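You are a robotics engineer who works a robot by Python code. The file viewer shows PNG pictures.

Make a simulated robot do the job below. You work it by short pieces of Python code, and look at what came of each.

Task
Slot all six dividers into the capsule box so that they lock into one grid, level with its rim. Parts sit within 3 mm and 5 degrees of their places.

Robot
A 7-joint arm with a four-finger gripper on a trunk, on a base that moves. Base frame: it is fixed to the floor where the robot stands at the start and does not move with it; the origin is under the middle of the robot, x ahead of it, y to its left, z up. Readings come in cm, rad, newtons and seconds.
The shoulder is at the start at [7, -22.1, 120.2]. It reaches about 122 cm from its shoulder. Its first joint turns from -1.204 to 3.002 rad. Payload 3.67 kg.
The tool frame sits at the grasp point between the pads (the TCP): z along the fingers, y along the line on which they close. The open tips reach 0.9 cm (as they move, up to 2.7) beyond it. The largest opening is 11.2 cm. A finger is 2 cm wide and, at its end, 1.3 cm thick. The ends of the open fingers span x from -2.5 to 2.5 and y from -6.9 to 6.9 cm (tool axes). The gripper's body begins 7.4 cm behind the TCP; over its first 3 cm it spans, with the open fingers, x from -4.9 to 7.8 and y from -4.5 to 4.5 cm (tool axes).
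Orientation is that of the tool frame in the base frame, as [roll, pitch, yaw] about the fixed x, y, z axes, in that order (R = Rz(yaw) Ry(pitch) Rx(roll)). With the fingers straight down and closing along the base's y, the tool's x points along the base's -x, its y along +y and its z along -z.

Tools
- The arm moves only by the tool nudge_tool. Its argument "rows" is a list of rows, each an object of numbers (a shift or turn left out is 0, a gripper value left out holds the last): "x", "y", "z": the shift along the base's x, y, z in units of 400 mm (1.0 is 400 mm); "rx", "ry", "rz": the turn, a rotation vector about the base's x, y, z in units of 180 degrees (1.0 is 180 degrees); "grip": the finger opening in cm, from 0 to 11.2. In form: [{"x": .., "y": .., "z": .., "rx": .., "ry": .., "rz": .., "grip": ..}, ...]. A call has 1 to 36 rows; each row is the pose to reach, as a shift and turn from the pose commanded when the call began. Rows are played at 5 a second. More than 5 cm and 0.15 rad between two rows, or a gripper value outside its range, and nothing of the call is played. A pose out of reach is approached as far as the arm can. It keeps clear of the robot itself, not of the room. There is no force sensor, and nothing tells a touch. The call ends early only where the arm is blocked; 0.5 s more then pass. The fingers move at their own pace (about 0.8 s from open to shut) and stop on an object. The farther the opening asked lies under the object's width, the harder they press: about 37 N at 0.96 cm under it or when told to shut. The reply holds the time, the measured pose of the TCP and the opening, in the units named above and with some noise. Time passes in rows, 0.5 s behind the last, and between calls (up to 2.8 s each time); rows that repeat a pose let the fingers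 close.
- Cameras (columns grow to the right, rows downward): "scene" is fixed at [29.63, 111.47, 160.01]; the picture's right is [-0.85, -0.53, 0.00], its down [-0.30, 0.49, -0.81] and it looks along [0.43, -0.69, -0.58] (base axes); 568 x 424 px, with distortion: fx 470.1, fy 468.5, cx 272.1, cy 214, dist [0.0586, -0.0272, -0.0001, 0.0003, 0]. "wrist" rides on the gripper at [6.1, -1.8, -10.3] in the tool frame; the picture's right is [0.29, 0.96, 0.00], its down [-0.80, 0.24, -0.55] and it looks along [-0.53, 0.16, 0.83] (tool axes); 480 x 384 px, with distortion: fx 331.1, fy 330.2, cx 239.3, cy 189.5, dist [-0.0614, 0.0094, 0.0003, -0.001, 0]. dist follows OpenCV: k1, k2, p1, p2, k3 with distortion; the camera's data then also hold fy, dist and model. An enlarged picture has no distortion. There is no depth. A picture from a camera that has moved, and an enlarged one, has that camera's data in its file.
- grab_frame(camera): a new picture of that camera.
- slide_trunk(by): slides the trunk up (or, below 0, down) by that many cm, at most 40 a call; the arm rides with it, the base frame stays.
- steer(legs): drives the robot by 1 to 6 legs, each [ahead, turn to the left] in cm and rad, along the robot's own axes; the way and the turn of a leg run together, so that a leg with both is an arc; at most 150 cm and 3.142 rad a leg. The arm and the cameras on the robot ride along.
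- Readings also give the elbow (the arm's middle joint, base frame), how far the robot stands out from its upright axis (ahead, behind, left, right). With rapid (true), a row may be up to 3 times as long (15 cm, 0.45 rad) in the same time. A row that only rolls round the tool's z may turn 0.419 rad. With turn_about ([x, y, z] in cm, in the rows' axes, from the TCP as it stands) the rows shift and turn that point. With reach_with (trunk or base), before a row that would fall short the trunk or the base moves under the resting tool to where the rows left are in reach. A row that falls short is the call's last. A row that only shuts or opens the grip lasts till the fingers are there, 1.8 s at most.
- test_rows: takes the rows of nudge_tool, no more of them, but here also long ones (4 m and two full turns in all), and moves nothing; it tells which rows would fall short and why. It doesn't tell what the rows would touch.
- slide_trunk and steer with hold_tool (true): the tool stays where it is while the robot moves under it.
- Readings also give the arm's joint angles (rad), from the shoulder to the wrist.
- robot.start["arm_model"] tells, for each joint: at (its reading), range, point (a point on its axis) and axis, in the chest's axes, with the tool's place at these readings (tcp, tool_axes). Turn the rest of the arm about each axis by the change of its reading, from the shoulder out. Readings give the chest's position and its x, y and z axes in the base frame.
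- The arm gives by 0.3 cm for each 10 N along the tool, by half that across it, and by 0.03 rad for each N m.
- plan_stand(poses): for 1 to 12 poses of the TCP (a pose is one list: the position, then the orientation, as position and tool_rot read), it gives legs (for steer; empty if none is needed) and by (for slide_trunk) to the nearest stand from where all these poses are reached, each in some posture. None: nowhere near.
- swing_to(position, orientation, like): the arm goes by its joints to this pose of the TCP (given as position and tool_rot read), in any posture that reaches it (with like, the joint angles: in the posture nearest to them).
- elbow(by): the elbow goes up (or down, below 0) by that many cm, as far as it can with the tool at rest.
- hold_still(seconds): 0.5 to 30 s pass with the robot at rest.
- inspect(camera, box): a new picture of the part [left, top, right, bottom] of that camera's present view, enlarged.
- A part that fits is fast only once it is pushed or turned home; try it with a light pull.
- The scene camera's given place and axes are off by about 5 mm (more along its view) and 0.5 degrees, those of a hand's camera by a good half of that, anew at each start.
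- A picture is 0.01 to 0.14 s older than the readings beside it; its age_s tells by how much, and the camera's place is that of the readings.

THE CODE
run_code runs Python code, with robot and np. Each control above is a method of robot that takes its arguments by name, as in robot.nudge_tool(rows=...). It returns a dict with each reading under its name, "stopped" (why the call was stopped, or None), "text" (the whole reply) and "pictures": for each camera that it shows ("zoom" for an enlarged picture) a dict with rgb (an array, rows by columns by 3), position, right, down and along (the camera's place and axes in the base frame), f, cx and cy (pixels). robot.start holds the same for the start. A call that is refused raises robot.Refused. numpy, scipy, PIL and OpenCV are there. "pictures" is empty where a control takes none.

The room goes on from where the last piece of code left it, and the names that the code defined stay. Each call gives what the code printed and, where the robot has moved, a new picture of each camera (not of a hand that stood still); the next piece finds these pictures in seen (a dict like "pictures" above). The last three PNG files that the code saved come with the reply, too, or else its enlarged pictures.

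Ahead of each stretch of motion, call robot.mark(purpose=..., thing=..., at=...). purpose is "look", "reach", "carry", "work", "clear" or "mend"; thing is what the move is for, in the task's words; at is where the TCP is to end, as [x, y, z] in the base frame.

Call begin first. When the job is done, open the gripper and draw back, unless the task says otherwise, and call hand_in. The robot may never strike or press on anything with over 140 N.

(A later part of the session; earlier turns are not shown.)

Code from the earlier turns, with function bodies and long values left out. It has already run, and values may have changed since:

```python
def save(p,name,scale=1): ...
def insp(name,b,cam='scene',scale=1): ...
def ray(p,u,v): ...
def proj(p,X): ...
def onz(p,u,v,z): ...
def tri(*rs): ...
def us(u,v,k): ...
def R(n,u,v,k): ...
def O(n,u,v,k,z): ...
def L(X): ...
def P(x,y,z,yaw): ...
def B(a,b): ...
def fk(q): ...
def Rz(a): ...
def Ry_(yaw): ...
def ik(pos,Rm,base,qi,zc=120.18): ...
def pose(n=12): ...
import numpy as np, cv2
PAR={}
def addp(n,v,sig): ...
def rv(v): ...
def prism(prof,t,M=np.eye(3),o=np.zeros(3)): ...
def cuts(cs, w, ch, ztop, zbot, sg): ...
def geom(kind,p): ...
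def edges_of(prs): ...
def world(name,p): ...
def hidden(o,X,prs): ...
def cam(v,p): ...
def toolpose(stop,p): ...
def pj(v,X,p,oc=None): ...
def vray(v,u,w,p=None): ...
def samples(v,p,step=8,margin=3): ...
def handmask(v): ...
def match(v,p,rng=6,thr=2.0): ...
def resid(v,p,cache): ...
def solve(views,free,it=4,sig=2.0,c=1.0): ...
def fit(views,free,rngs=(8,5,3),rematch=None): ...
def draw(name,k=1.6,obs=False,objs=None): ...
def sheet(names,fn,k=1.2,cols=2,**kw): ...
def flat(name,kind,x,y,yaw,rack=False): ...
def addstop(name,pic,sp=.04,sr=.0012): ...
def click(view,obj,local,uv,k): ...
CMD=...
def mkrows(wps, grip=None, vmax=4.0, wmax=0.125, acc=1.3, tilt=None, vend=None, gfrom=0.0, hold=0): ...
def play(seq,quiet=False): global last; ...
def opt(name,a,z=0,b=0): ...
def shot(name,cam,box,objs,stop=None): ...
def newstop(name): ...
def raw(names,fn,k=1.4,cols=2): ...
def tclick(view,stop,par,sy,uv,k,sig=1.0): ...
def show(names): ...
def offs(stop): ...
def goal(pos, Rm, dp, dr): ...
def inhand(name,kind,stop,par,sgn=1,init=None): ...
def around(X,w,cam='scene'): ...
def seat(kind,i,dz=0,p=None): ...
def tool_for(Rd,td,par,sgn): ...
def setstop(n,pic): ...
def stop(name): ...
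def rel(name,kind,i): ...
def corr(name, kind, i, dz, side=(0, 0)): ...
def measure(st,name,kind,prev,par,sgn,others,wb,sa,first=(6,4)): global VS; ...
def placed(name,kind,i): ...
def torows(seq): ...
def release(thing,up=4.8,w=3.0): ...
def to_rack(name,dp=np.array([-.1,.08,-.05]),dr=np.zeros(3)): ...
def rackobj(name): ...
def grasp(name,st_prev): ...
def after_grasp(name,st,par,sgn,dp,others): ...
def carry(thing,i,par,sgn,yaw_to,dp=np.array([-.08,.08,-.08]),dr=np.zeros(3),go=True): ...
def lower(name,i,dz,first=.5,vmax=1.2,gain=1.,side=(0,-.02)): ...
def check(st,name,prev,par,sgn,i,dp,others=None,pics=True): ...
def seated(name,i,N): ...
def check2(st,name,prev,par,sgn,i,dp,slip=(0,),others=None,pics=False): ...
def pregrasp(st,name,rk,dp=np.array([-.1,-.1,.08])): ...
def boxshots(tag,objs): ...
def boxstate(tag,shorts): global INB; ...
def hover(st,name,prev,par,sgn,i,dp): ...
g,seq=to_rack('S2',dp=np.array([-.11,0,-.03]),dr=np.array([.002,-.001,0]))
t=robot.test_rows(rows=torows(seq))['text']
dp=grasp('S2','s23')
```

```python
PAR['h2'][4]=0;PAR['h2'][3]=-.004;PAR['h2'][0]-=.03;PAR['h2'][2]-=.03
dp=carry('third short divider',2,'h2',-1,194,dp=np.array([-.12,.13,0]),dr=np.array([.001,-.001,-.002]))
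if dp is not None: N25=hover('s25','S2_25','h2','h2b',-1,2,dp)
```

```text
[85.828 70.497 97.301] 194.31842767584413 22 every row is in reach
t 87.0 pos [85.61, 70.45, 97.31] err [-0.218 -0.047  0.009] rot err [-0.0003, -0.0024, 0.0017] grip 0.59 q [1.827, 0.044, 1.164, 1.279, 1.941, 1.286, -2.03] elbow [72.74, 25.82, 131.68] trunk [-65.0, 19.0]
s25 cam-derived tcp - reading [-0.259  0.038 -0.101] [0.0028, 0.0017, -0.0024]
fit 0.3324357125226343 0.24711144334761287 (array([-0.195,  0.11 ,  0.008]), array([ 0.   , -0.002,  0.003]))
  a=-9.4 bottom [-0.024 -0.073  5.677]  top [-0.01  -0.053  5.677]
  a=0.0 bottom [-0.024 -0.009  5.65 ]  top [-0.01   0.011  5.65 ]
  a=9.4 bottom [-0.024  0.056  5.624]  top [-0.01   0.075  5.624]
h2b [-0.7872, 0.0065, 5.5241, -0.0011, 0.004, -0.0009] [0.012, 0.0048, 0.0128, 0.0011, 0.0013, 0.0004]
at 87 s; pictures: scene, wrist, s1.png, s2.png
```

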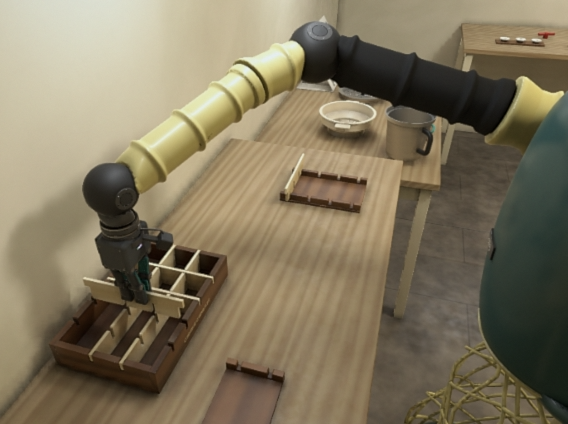

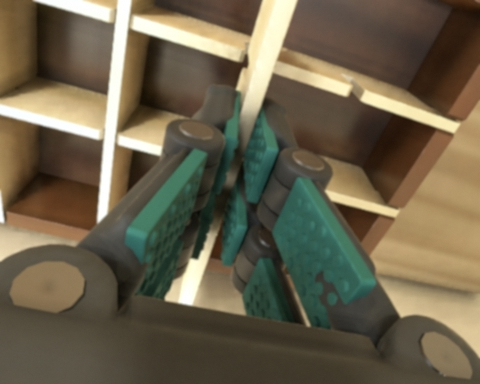

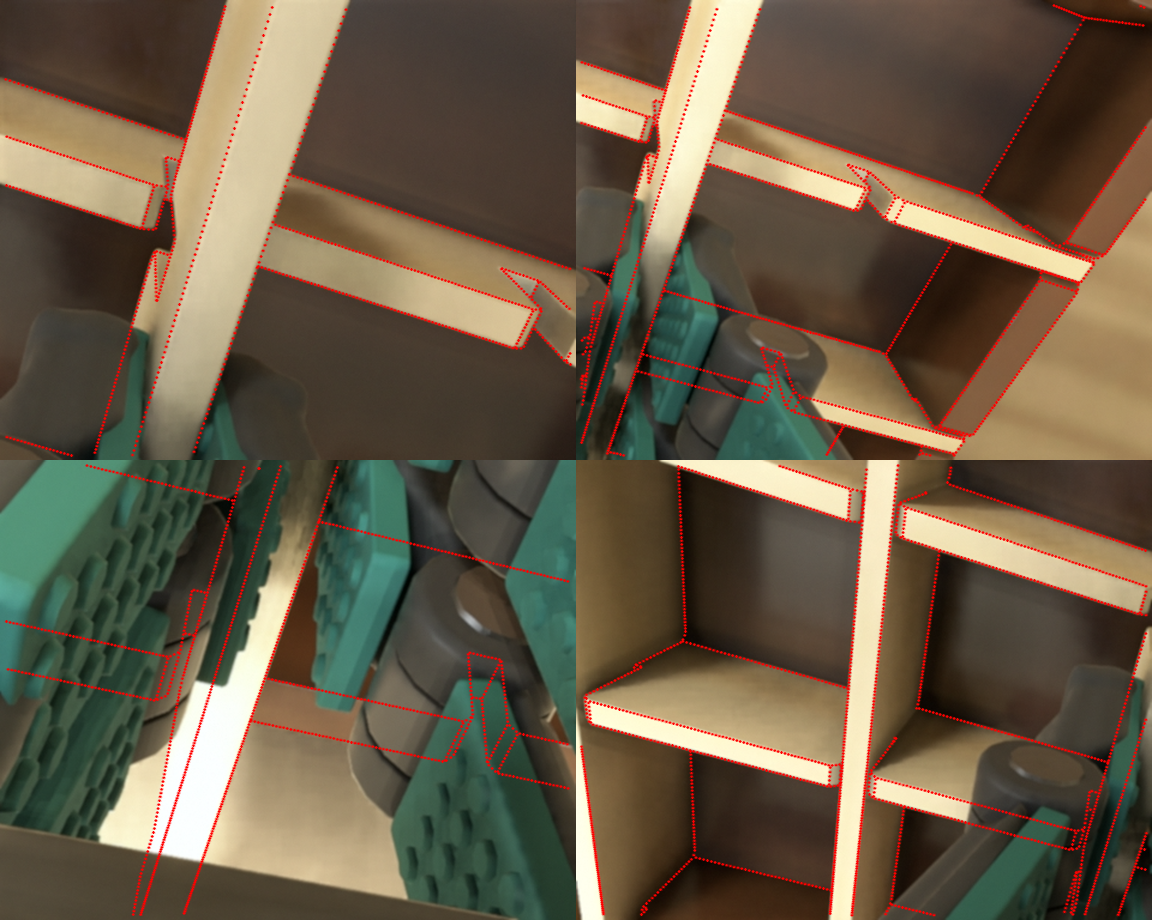

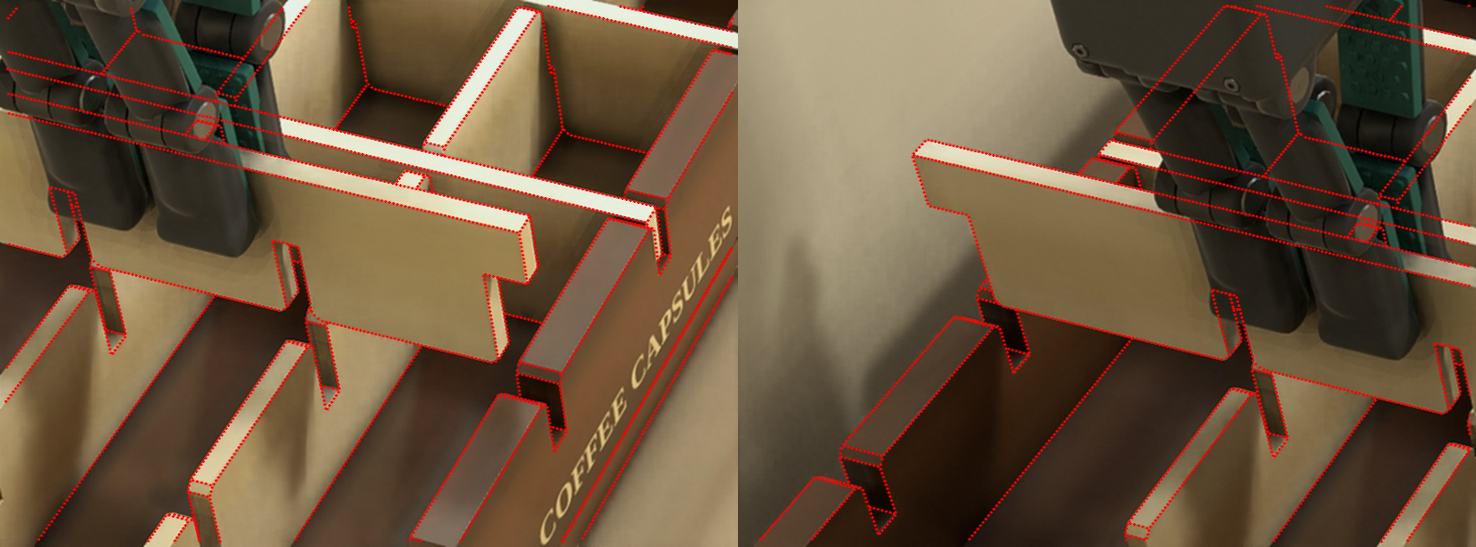

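```python
SIDE=(.015,.015)
dp=offs('s25')[0]
lower('S2_25',2,2.85,gain=.8,side=SIDE)
N26=check2('s26','S2_26','h2b','h2c',-1,2,dp)
```

```text
step [ 0.017  0.01  -2.803] 194.0837891855173 [-0.    -0.002 -0.   ]
t 88.4 pos [85.63, 70.66, 94.71] err [-0.215  0.153  0.212] rot err [-0.0005, -0.0057, -0.0022] grip 0.59 q [1.799, 0.038, 1.148, 1.278, 1.918, 1.257, -2.016] elbow [72.98, 26.45, 130.22] trunk [-65.0, 19.0]
s26 cam-derived tcp - reading [-0.145 -0.12   0.005] [0.0047, 0.0008, -0.0032]
  slip init 0 -> -0.008 score 439
fit 0.2810512912810429 0.25770575129094775 (array([-0.089,  0.08 ,  0.082]), array([-0.002, -0.002,  0.   ]))
  a=-9.4 bottom [ 0.118 -0.055  2.903]  top [ 0.112 -0.038  2.903]
  a=0.0 bottom [ 0.118 -0.056  2.914]  top [ 0.112 -0.039  2.914]
  a=9.4 bottom [ 0.118 -0.057  2.925]  top [ 0.112 -0.04   2.925]
h2c [-0.8084, 0.0057, 5.5323, -0.0, 0.0013, -0.0013] [0.0138, 0.0051, 0.0105, 0.0011, 0.0013, 0.0004]
at 88 s; pictures: scene, wrist, s2.png
```

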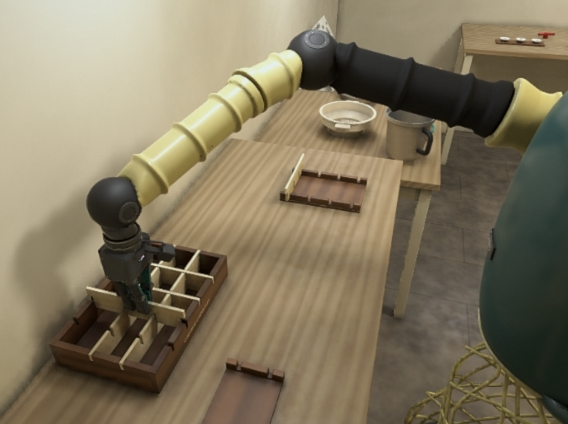

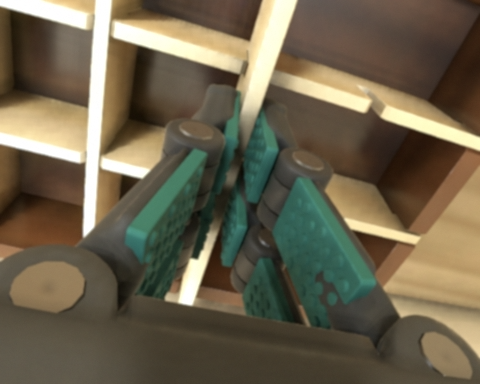

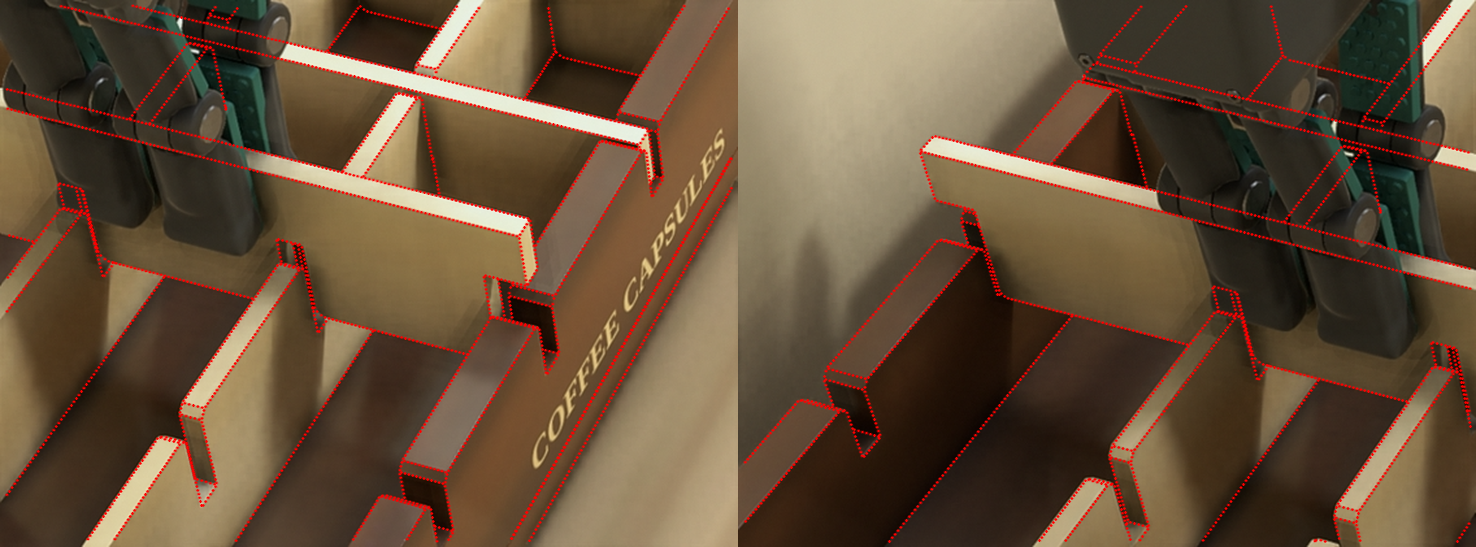

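```python
dp=offs('s26')[0]
lower('S2_26',2,-.25,first=.25,vmax=.5,gain=.8,side=SIDE)
N27=check2('s27','S2_27','h2c','h2d',-1,2,dp+[0,0,.2],slip=(0,.2,.4))
```

```text
step [-0.085  0.022 -3.163] 194.08726285787824 [0.003 0.    0.   ]
t 90.4 pos [85.78, 70.68, 91.65] err [0.02  0.151 0.315] rot err [-0.0035, 0.0098, -0.0033] grip 0.59 q [1.761, 0.033, 1.14, 1.26, 1.909, 1.241, -2.023] elbow [73.07, 26.29, 128.3] trunk [-65.0, 19.0]
s27 cam-derived tcp - reading [-0.068 -0.022 -0.029] [0.002, 0.0014, -0.0028]
  slip init 0 -> 0.066 score 382
  slip init 0.2 -> 0.065 score 382
  slip init 0.4 -> 0.198 score 271
fit 0.34219400187668125 0.26497608355868935 (array([-0.017,  0.124,  0.301]), array([-0.005,  0.011, -0.002]))
  a=-9.4 bottom [0.072 0.054 0.005]  top [0.061 0.05  0.005]
  a=0.0 bottom [0.072 0.031 0.025]  top [0.061 0.026 0.025]
  a=9.4 bottom [0.071 0.007 0.045]  top [0.061 0.002 0.045]
h2d [-0.8331, 0.0089, 5.4668, -0.001, -0.0133, -0.0014] [0.0246, 0.0058, 0.0109, 0.0013, 0.0014, 0.0004]
at 90 s; pictures: scene, wrist, s2.png
```

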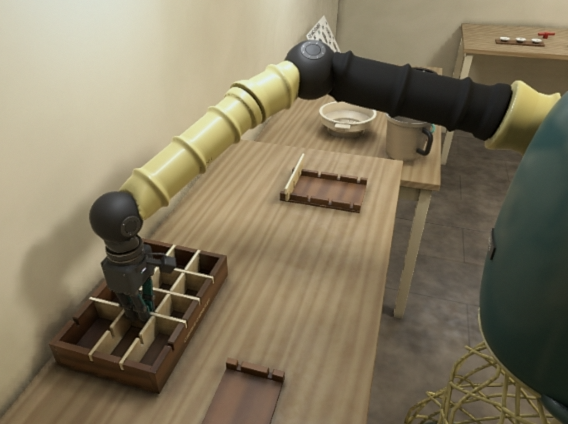

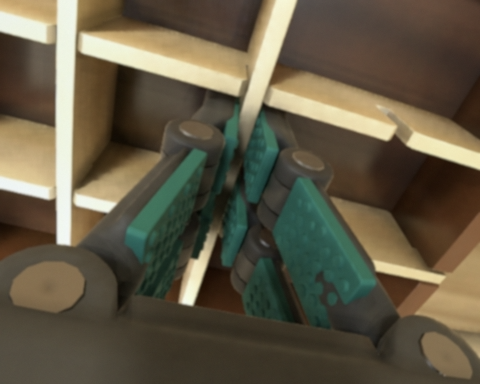

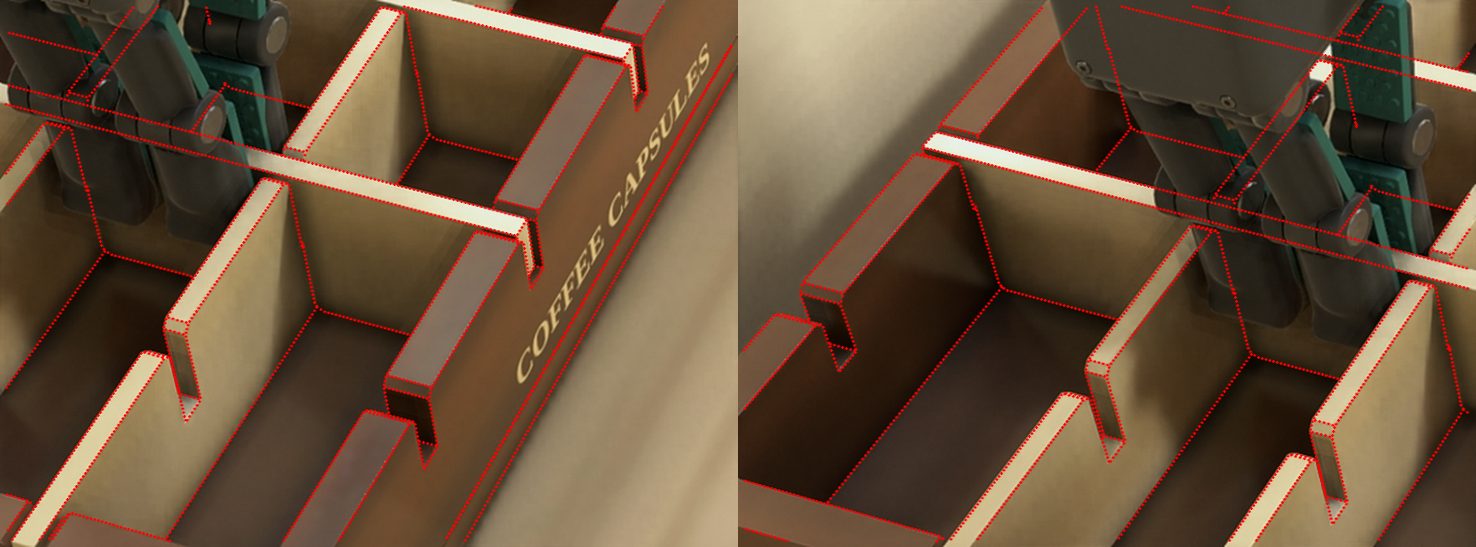

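```python
r=play(release('third short divider',up=4.6,w=3.2))
g,seq=to_rack('S1',dp=np.array([-.15,.05,.05]),dr=np.array([.001,0,-.001]));print(g,len(seq))
t=robot.test_rows(rows=torows(seq))['text'];print(t)
if t.startswith('every'):
    robot.mark(purpose='reach',thing='fourth short divider',at=[float(x) for x in g]);r=play(seq)
    N28=pregrasp('s28','S1',['S1'],dp=np.array([-.15,.05,.05]))
    V=boxstate('c',[0,1,2])
```

```text
t 92.1 pos [85.65, 70.68, 96.02] err [-0.11   0.151  0.085] rot err [0.0018, 0.0009, -0.0013] grip 3.21 q [1.813, 0.04, 1.154, 1.278, 1.939, 1.265, -2.023] elbow [73.08, 26.11, 131.01] trunk [-65.0, 19.0]
[87.027  5.837 91.572] 20
every row is in reach
t 96.7 pos [87.03, 5.9, 95.12] err [-0.147  0.113 -0.202] rot err [0.0013, 0.0028, 0.0013] grip 3.21 q [2.232, 1.115, 0.675, 1.908, 1.751, 1.218, -0.97] elbow [55.08, -26.38, 133.2] trunk [-65.0, 19.0]
s28 cam-derived tcp - reading [ 0.069 -0.018 -0.124] [0.001, 0.0006, -0.0006]
0.17731587353140701 (array([-0.187,  0.084, -0.049]), array([0.001, 0.003, 0.002]))
grasp point in tool [-0.046  0.036  3.701]
box moved [0.001, 0.0006, -0.0] 0.1333290566460596
PAc [0.0275, -0.0172, 0.0323, -0.0017, -0.0, 0.0]
PBc [0.031, -0.0273, 0.039, -0.0028, -0.0001, -0.0001]
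P0c [-0.0003, -0.0132, 0.0283, -0.0013, -0.0001, -0.0004]
P1c [0.0757, 0.0252, -0.016, -0.0013, -0.0001, -0.0004]
P2c [0.0734, 0.0254, -0.0099, 0.0007, 0.0, -0.0002]
at 97 s; pictures: scene, wrist, s1.png, s2.png
```

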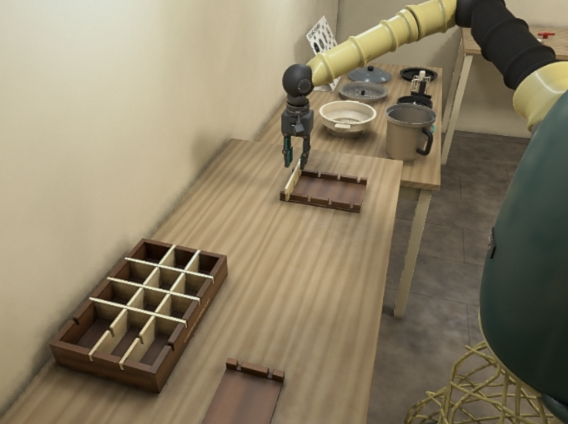

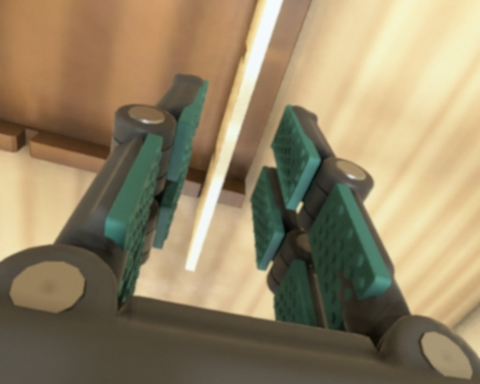

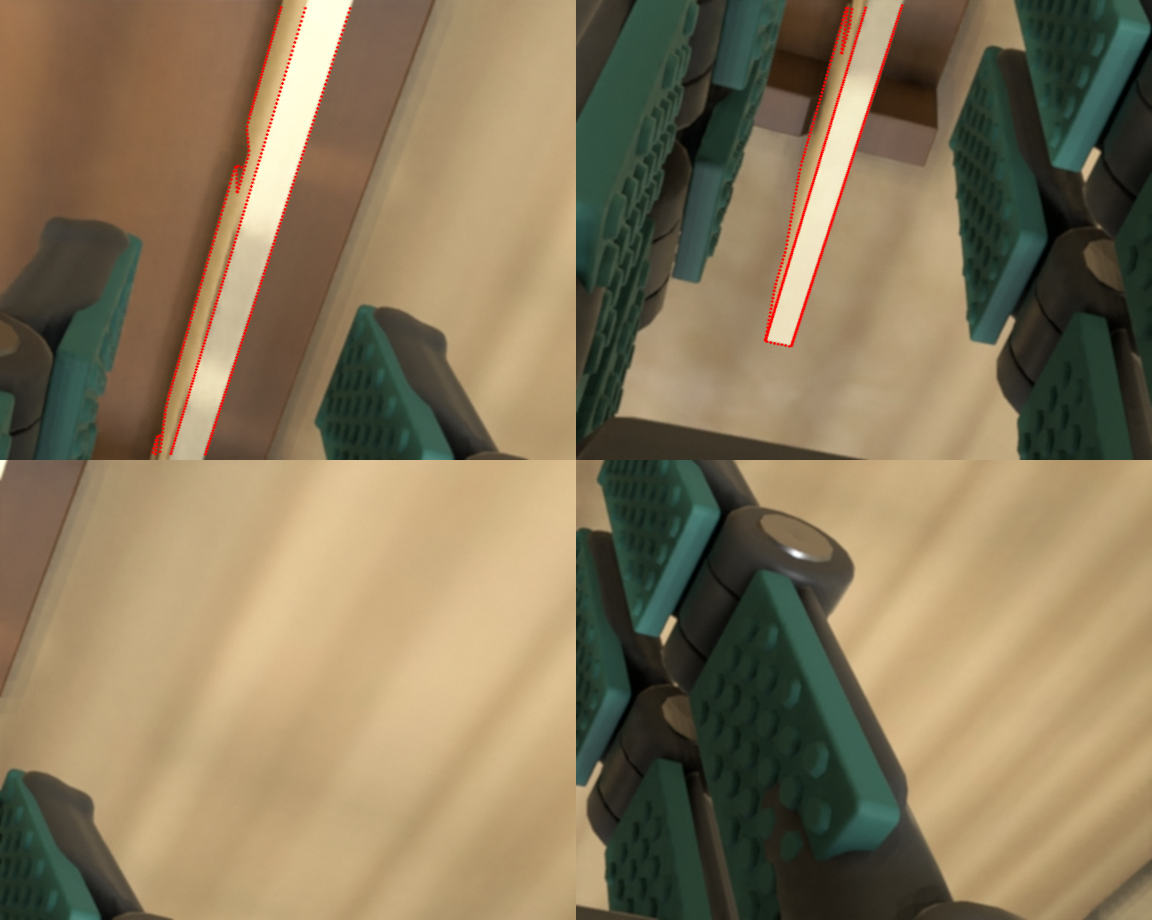

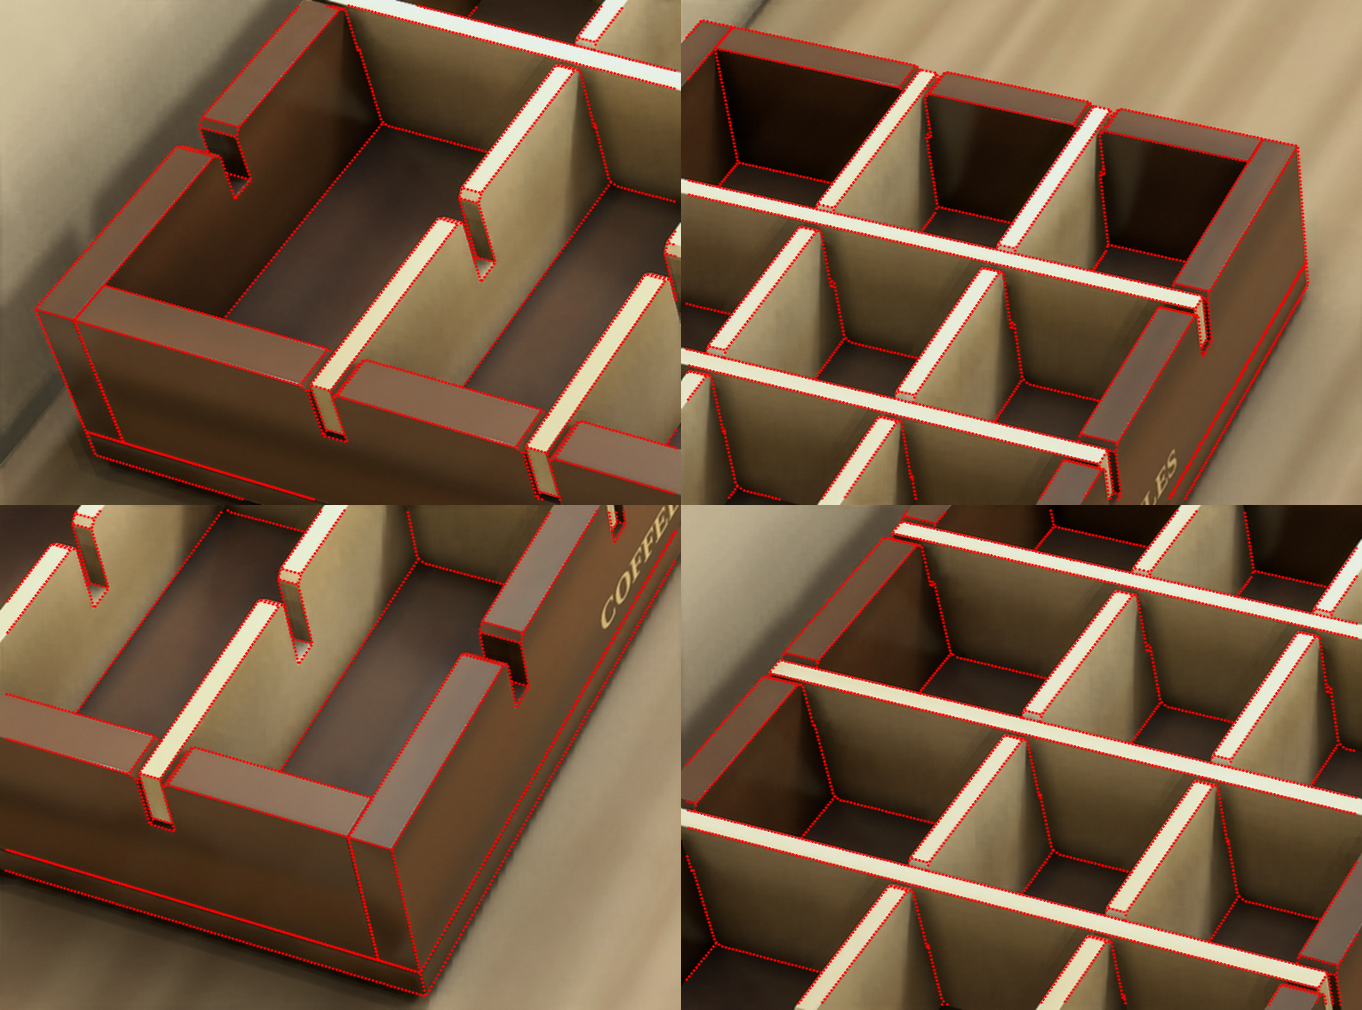

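```python
dp=grasp('S1','s28')
N29=after_grasp('S1','s29','h1',1,dp,[])
```

```text
t 98.9 pos [87.11, 5.78, 91.42] err [-0.104  0.027 -0.201] rot err [-0.0051, 0.0026, 0.0052] grip 0.59 q [2.182, 1.101, 0.656, 1.899, 1.716, 1.159, -0.96] elbow [56.17, -25.88, 132.49] trunk [-65.0, 19.0]
s29 cam-derived tcp - reading [-0.055 -0.064 -0.051] [0.0006, 0.0021, 0.0007]
0.15313294613216558
(array([-0.044, -0.006, -0.114]), array([-0.004,  0.003,  0.005]))
h1 [0.9305, -0.0329, 5.5239, 0.0113, 0.0143, -0.0016] [0.0321, 0.0065, 0.0558, 0.0013, 0.006, 0.0009]
at 99 s; pictures: scene, wrist, s1.png
```

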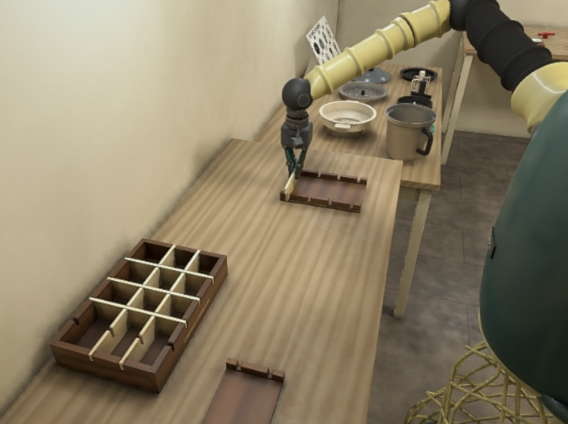

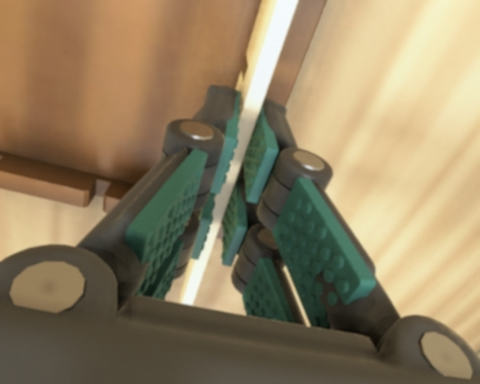

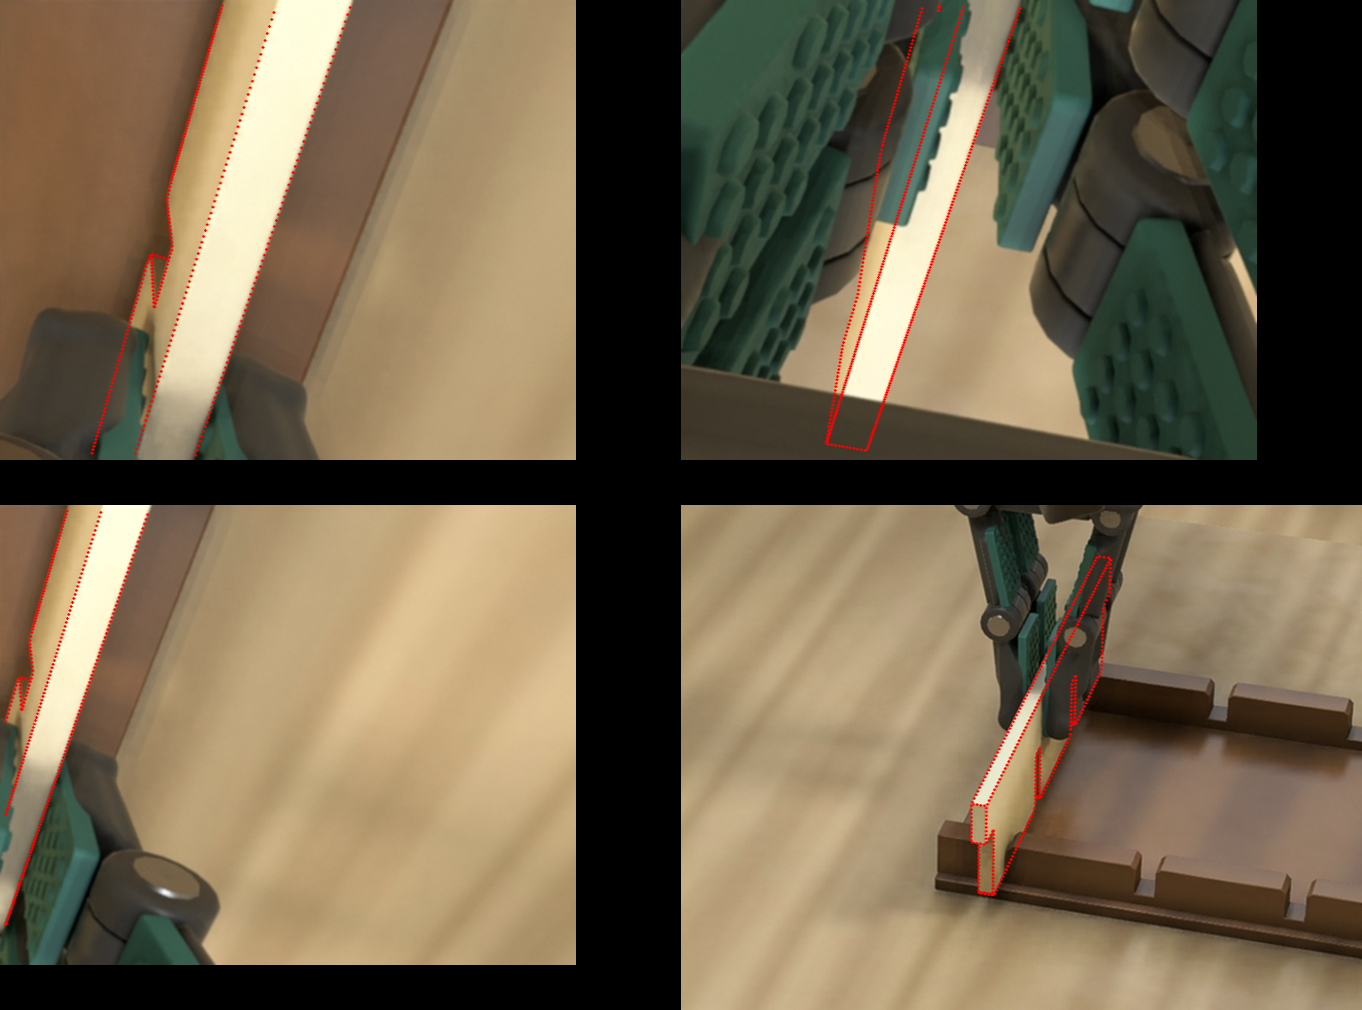

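```python
PAR['h1'][4]=0.002;PAR['h1'][3]=0.002;PAR['h1'][1]=0;PAR['h1'][0]-=.04;PAR['h1'][2]-=.03
dp=carry('fourth short divider',3,'h1',1,14,dp=np.array([-.14,.08,-.03]),dr=np.array([0,-.002,-.001]))
if dp is not None: N30=hover('s30','S1_30','h1','h1b',1,3,dp)
```

```text
[84.315 76.055 97.321] 14.14128905051498 23 every row is in reach
t 104.0 pos [84.32, 76.12, 97.28] err [ 0.005  0.065 -0.041] rot err [-0.0049, 0.003, -0.0038] grip 0.59 q [1.953, -0.152, 0.913, 1.157, 2.269, 1.154, 1.011] elbow [67.89, 34.84, 136.94] trunk [-65.0, 19.0]
s30 cam-derived tcp - reading [-0.14  -0.368 -0.063] [0.0024, 0.0022, -0.0026]
fit 0.2347973254704376 0.23605069637346263 (array([-0.273,  0.186, -0.163]), array([-0.004,  0.001,  0.004]))
  a=-9.4 bottom [-0.081  0.093  5.509]  top [-0.067  0.092  5.509]
  a=0.0 bottom [-0.081  0.129  5.483]  top [-0.067  0.128  5.483]
  a=9.4 bottom [-0.082  0.166  5.456]  top [-0.067  0.165  5.456]
h1b [0.9352, -0.0063, 5.5341, 0.0052, 0.0033, -0.0003] [0.0129, 0.005, 0.0195, 0.001, 0.0019, 0.0005]
at 104 s; pictures: scene, wrist, s1.png, s2.png
```

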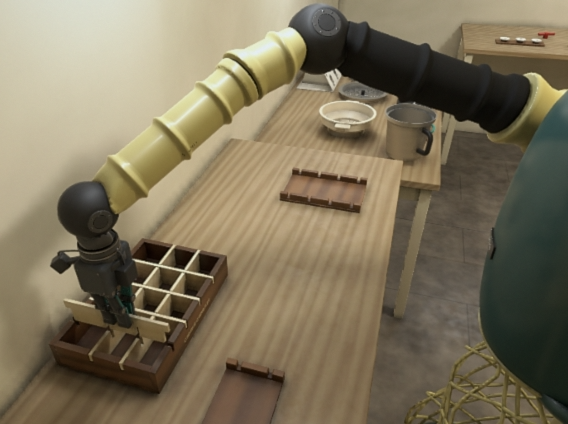

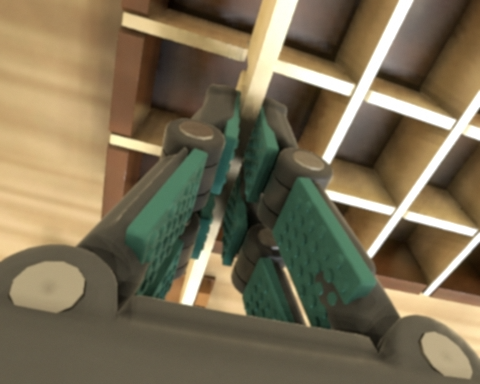

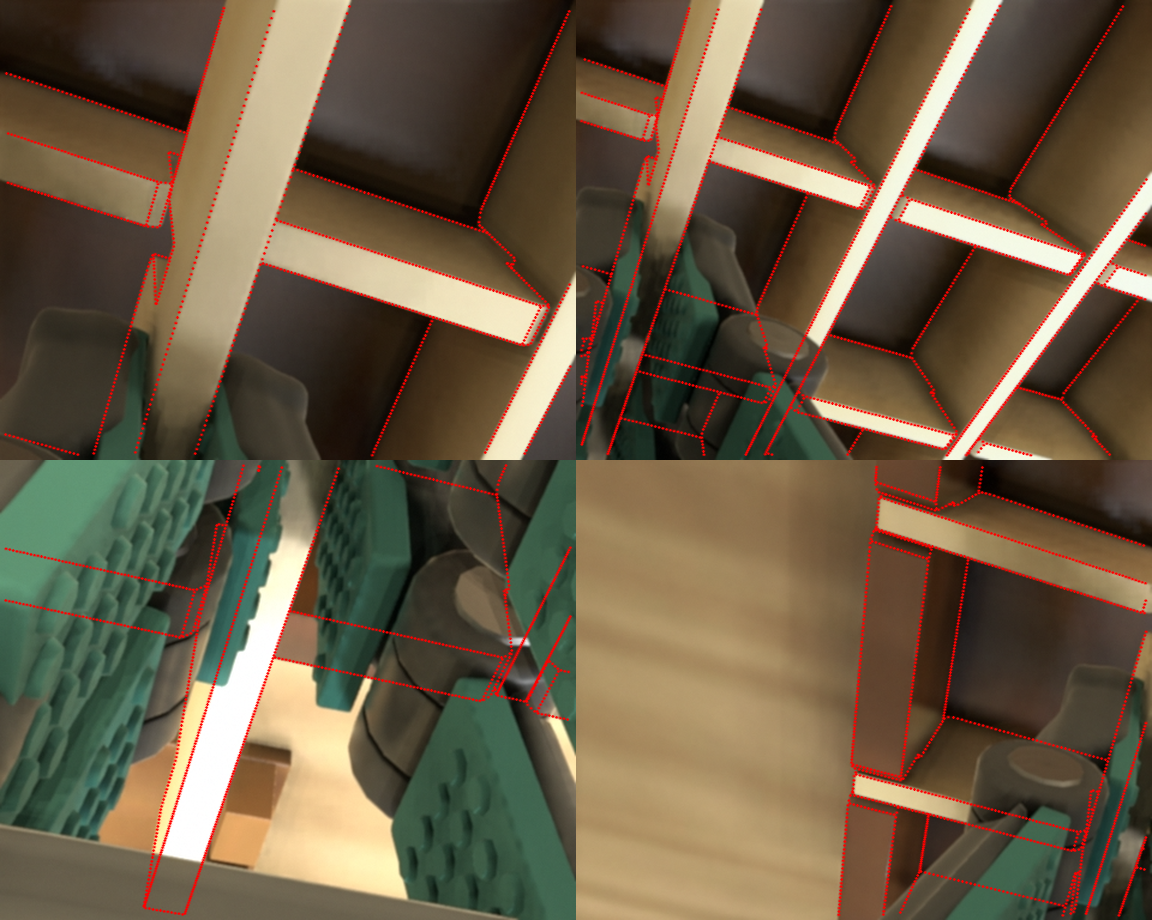

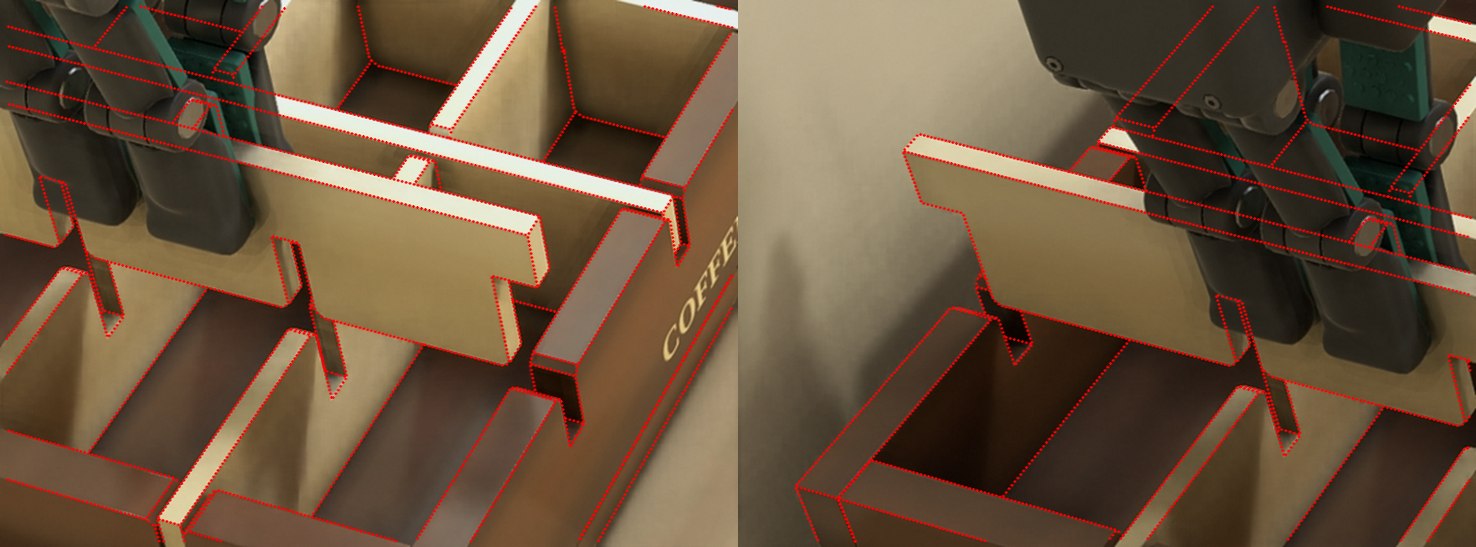

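```python
SIDE=(.02,.02)
dp=offs('s30')[0]
lower('S1_30',3,2.8,gain=.55,side=SIDE)
N31=check2('s31','S1_31','h1b','h1c',1,3,dp+[.05,-.05,.08])
```

```text
step [ 0.06  -0.044 -2.685] 14.006755590387375 [-0.002  0.001  0.   ]
t 105.5 pos [84.27, 76.12, 94.45] err [-0.105  0.109 -0.185] rot err [-0.0025, -0.0018, -0.0005] grip 0.59 q [1.927, -0.155, 0.897, 1.164, 2.246, 1.119, 1.023] elbow [68.38, 34.87, 135.57] trunk [-65.0, 19.0]
s31 cam-derived tcp - reading [-0.173 -0.149 -0.084] [0.0024, 0.0001, -0.0027]
  slip init 0 -> 0.023 score 461
fit 0.2792118300414949 0.2817500816135148 (array([-0.229,  0.072, -0.183]), array([-0.002,  0.001,  0.001]))
  a=-9.4 bottom [-0.017 -0.035  2.76 ]  top [-0.04  -0.041  2.76 ]
  a=0.0 bottom [-0.017 -0.045  2.804]  top [-0.041 -0.05   2.804]
  a=9.4 bottom [-0.017 -0.054  2.848]  top [-0.041 -0.06   2.848]
h1c [0.916, -0.005, 5.5109, 0.0042, 0.0069, -0.0009] [0.0156, 0.0066, 0.018, 0.0014, 0.002, 0.0005]
at 106 s; pictures: scene, wrist, s2.png
```

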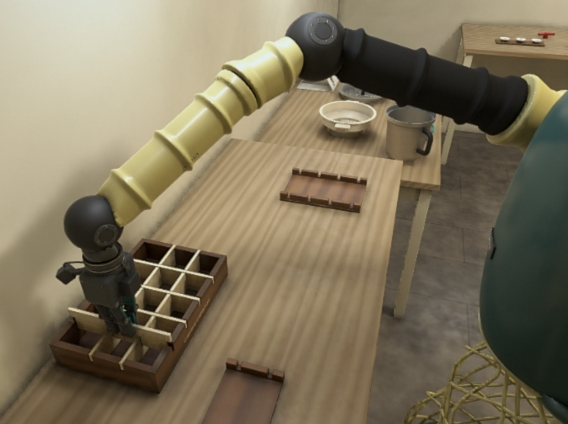

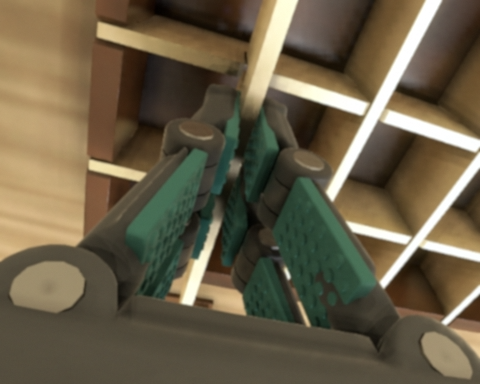

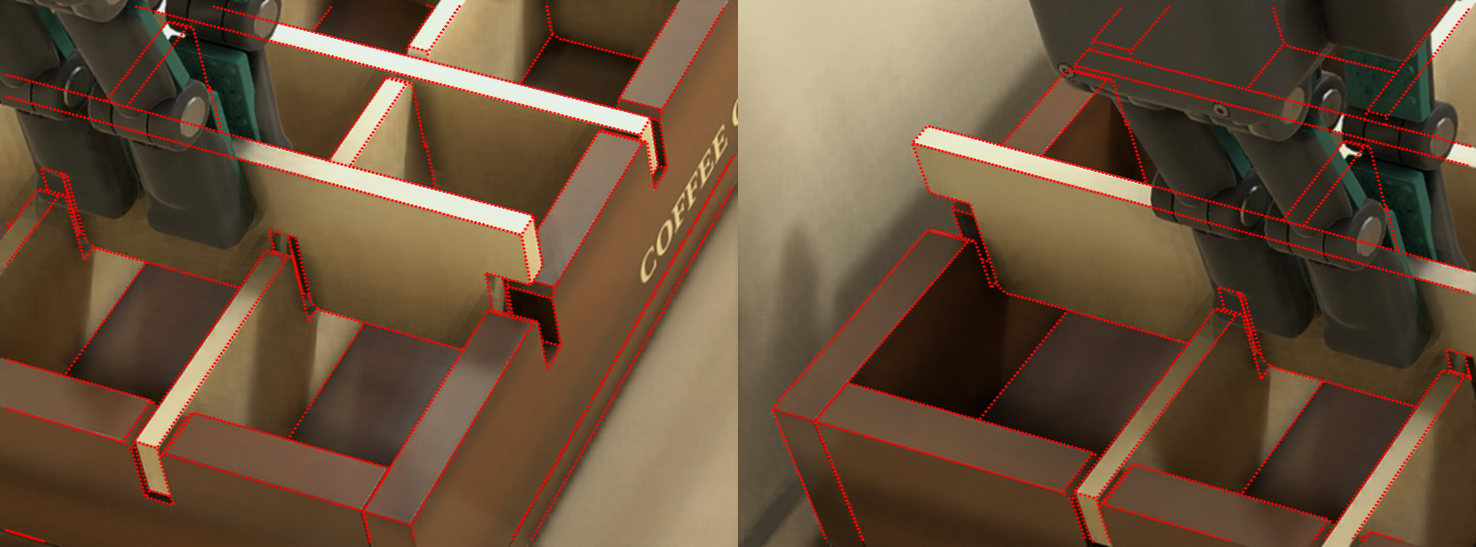

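```python
dp=offs('s31')[0]
lower('S1_31',3,-.3,first=.25,vmax=.5,gain=.6,side=SIDE)
N32=check2('s32','S1_32','h1c','h1d',1,3,dp+[0,0,.28],slip=(0,.2,.4))
```

```text
step [ 0.026  0.05  -3.1  ] 14.040492341451206 [-0.004  0.005  0.   ]
t 107.4 pos [84.29, 76.11, 91.71] err [-0.111  0.049  0.175] rot err [-0.0027, -0.0005, -0.0] grip 0.59 q [1.888, -0.164, 0.885, 1.148, 2.232, 1.101, 1.021] elbow [68.17, 35.58, 133.98] trunk [-65.0, 19.0]
s32 cam-derived tcp - reading [-0.145 -0.181  0.015] [0.0057, 0.0036, -0.0016]
  slip init 0 -> 0.016 score 419
  slip init 0.2 -> 0.016 score 419
  slip init 0.4 -> 0.201 score 271
fit 0.19235843183226853 0.19924695153119054 (array([-0.197,  0.059,  0.095]), array([-0.001, -0.002,  0.001]))
  a=-9.4 bottom [ 0.061 -0.022  0.008]  top [ 0.067 -0.014  0.008]
  a=0.0 bottom [ 0.061 -0.03  -0.003]  top [ 0.067 -0.022 -0.003]
  a=9.4 bottom [ 0.061 -0.039 -0.014]  top [ 0.067 -0.031 -0.014]
h1d [0.9361, -0.0033, 5.4947, 0.0026, 0.0026, -0.0004] [0.0245, 0.0056, 0.0159, 0.0012, 0.0021, 0.0005]
at 107 s; pictures: scene, wrist, s2.png
```

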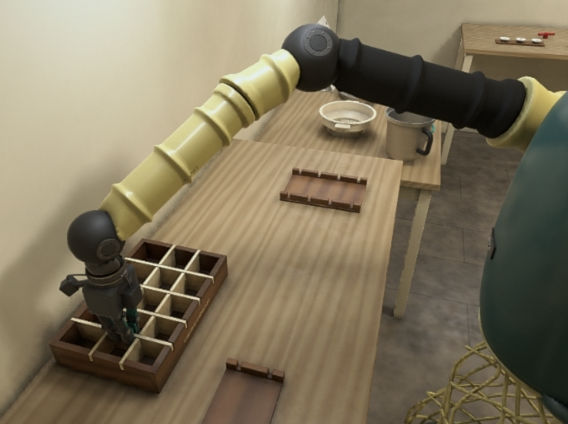

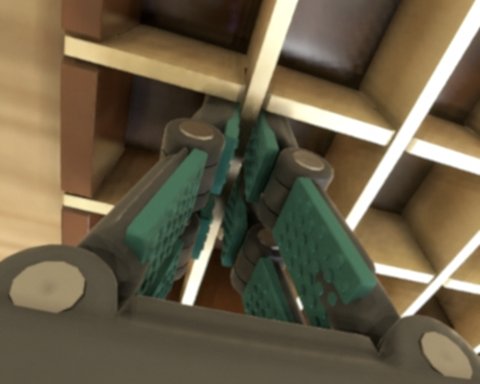

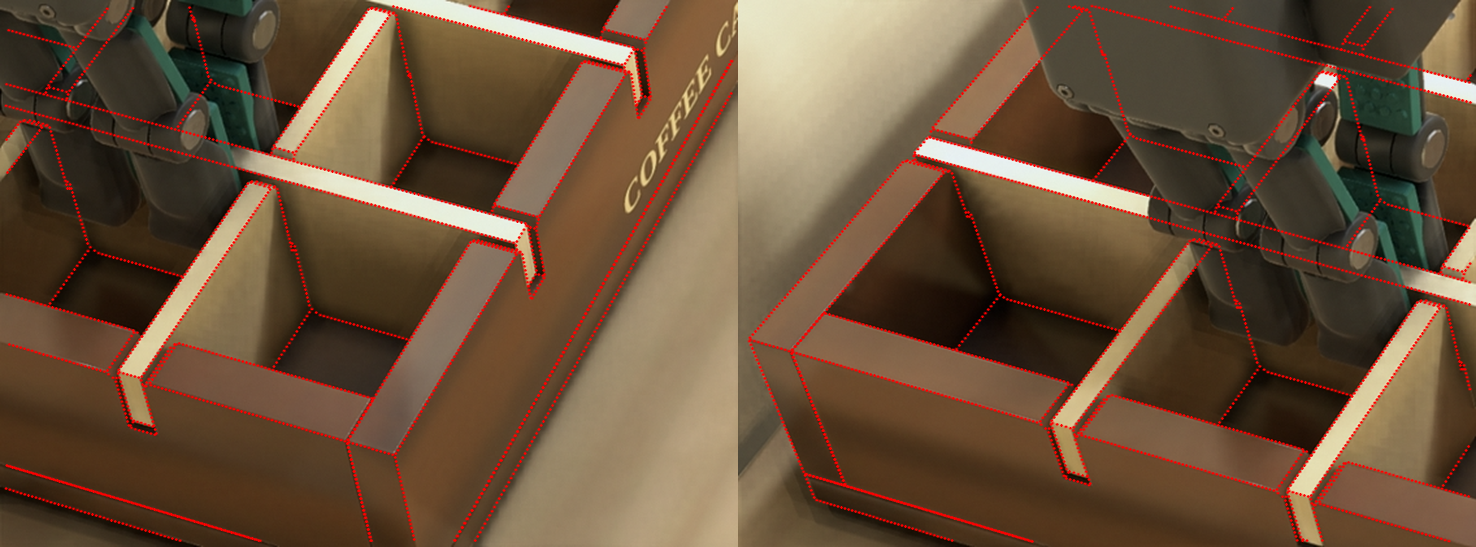

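```python
c=CMD['p'].copy();end=np.array([70,58,106.])
robot.mark(purpose='clear',thing='fourth short divider',at=[float(x) for x in end])
seq=mkrows([(c[0],c[1],c[2]+5.5,CMD['yaw']),(c[0]-3,c[1]-3,c[2]+10.5,CMD['yaw']),(*end,CMD['yaw'])],grip=3.2,acc=1.2,vend=1.0)
for a in seq:
    if a['p'][2]>c[2]+8: a['g']=11.2
r=play([dict(CMD,g=3.2)]+seq)
V=boxstate('d',[0,1,2,3])
for n,kind,i in [('PAd','long',1),('PBd','long',0)]+[('P%dd'%i,'short',i) for i in range(4)]:
    print(n);rel(n,kind,i)
print('rim above floor',PAR['H']-PAR['fl'],'divider height',PAR['h'])
insp('final',[40,225,240,405],scale=2)
```

```text
t 110.5 pos [69.85, 58.11, 106.06] err [-0.15  0.11  0.06] rot err [-0.0008, 0.0, -0.0] grip 11.18 q [2.295, 0.159, 0.915, 1.874, 2.238, 0.993, 1.25] elbow [64.3, 17.32, 152.87] trunk [-65.0, 19.0]
box moved [-0.0005, 0.0, -0.0001] 0.13371853352744698
PAd [0.0328, -0.0219, 0.0305, -0.0015, -0.0, 0.0]
PBd [0.0354, -0.0285, 0.0336, -0.0024, 0.0001, -0.0]
P0d [0.0008, -0.0124, 0.0277, -0.0004, -0.0001, -0.0003]
P1d [0.0692, 0.0237, -0.0152, -0.0014, -0.0001, -0.0003]
P2d [0.0636, 0.0207, -0.0074, -0.0002, 0.0, -0.0002]
P3d [0.0271, -0.0193, 0.0324, -0.0022, 0.0002, -0.0007]
PAd
  a=-14.9 bottom [ 0.033 -0.022  0.03 ]  top [ 0.033 -0.015  0.03 ]
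  a=0.0 bottom [ 0.033 -0.022  0.031]  top [ 0.033 -0.014  0.031]
  a=14.9 bottom [ 0.033 -0.021  0.031]  top [ 0.033 -0.014  0.031]
PBd
  a=-14.9 bottom [ 0.035 -0.028  0.035]  top [ 0.036 -0.016  0.035]
  a=0.0 bottom [ 0.035 -0.029  0.034]  top [ 0.036 -0.017  0.034]
  a=14.9 bottom [ 0.035 -0.029  0.032]  top [ 0.036 -0.017  0.032]
P0d
  a=-9.4 bottom [ 0.001 -0.009  0.027]  top [ 0.    -0.008  0.027]
  a=0.0 bottom [ 0.001 -0.012  0.028]  top [ 0.    -0.011  0.028]
  a=9.4 bottom [ 0.001 -0.015  0.028]  top [ 0.    -0.014  0.028]
P1d
  a=-9.4 bottom [ 0.069  0.026 -0.016]  top [ 0.069  0.033 -0.016]
  a=0.0 bottom [ 0.069  0.024 -0.015]  top [ 0.069  0.031 -0.015]
  a=9.4 bottom [ 0.069  0.021 -0.015]  top [ 0.069  0.028 -0.015]
P2d
  a=-9.4 bottom [ 0.064  0.022 -0.007]  top [ 0.064  0.024 -0.007]
  a=0.0 bottom [ 0.064  0.021 -0.007]  top [ 0.064  0.022 -0.007]
  a=9.4 bottom [ 0.064  0.019 -0.008]  top [ 0.064  0.02  -0.008]
P3d
  a=-9.4 bottom [ 0.027 -0.013  0.034]  top [ 0.028 -0.002  0.034]
  a=0.0 bottom [ 0.027 -0.019  0.032]  top [ 0.028 -0.008  0.032]
  a=9.4 bottom [ 0.027 -0.025  0.03 ]  top [ 0.028 -0.015  0.03 ]
rim above floor [4.958] divider height [4.923]
at 111 s; pictures: scene, wrist, s2.png, final.png
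```

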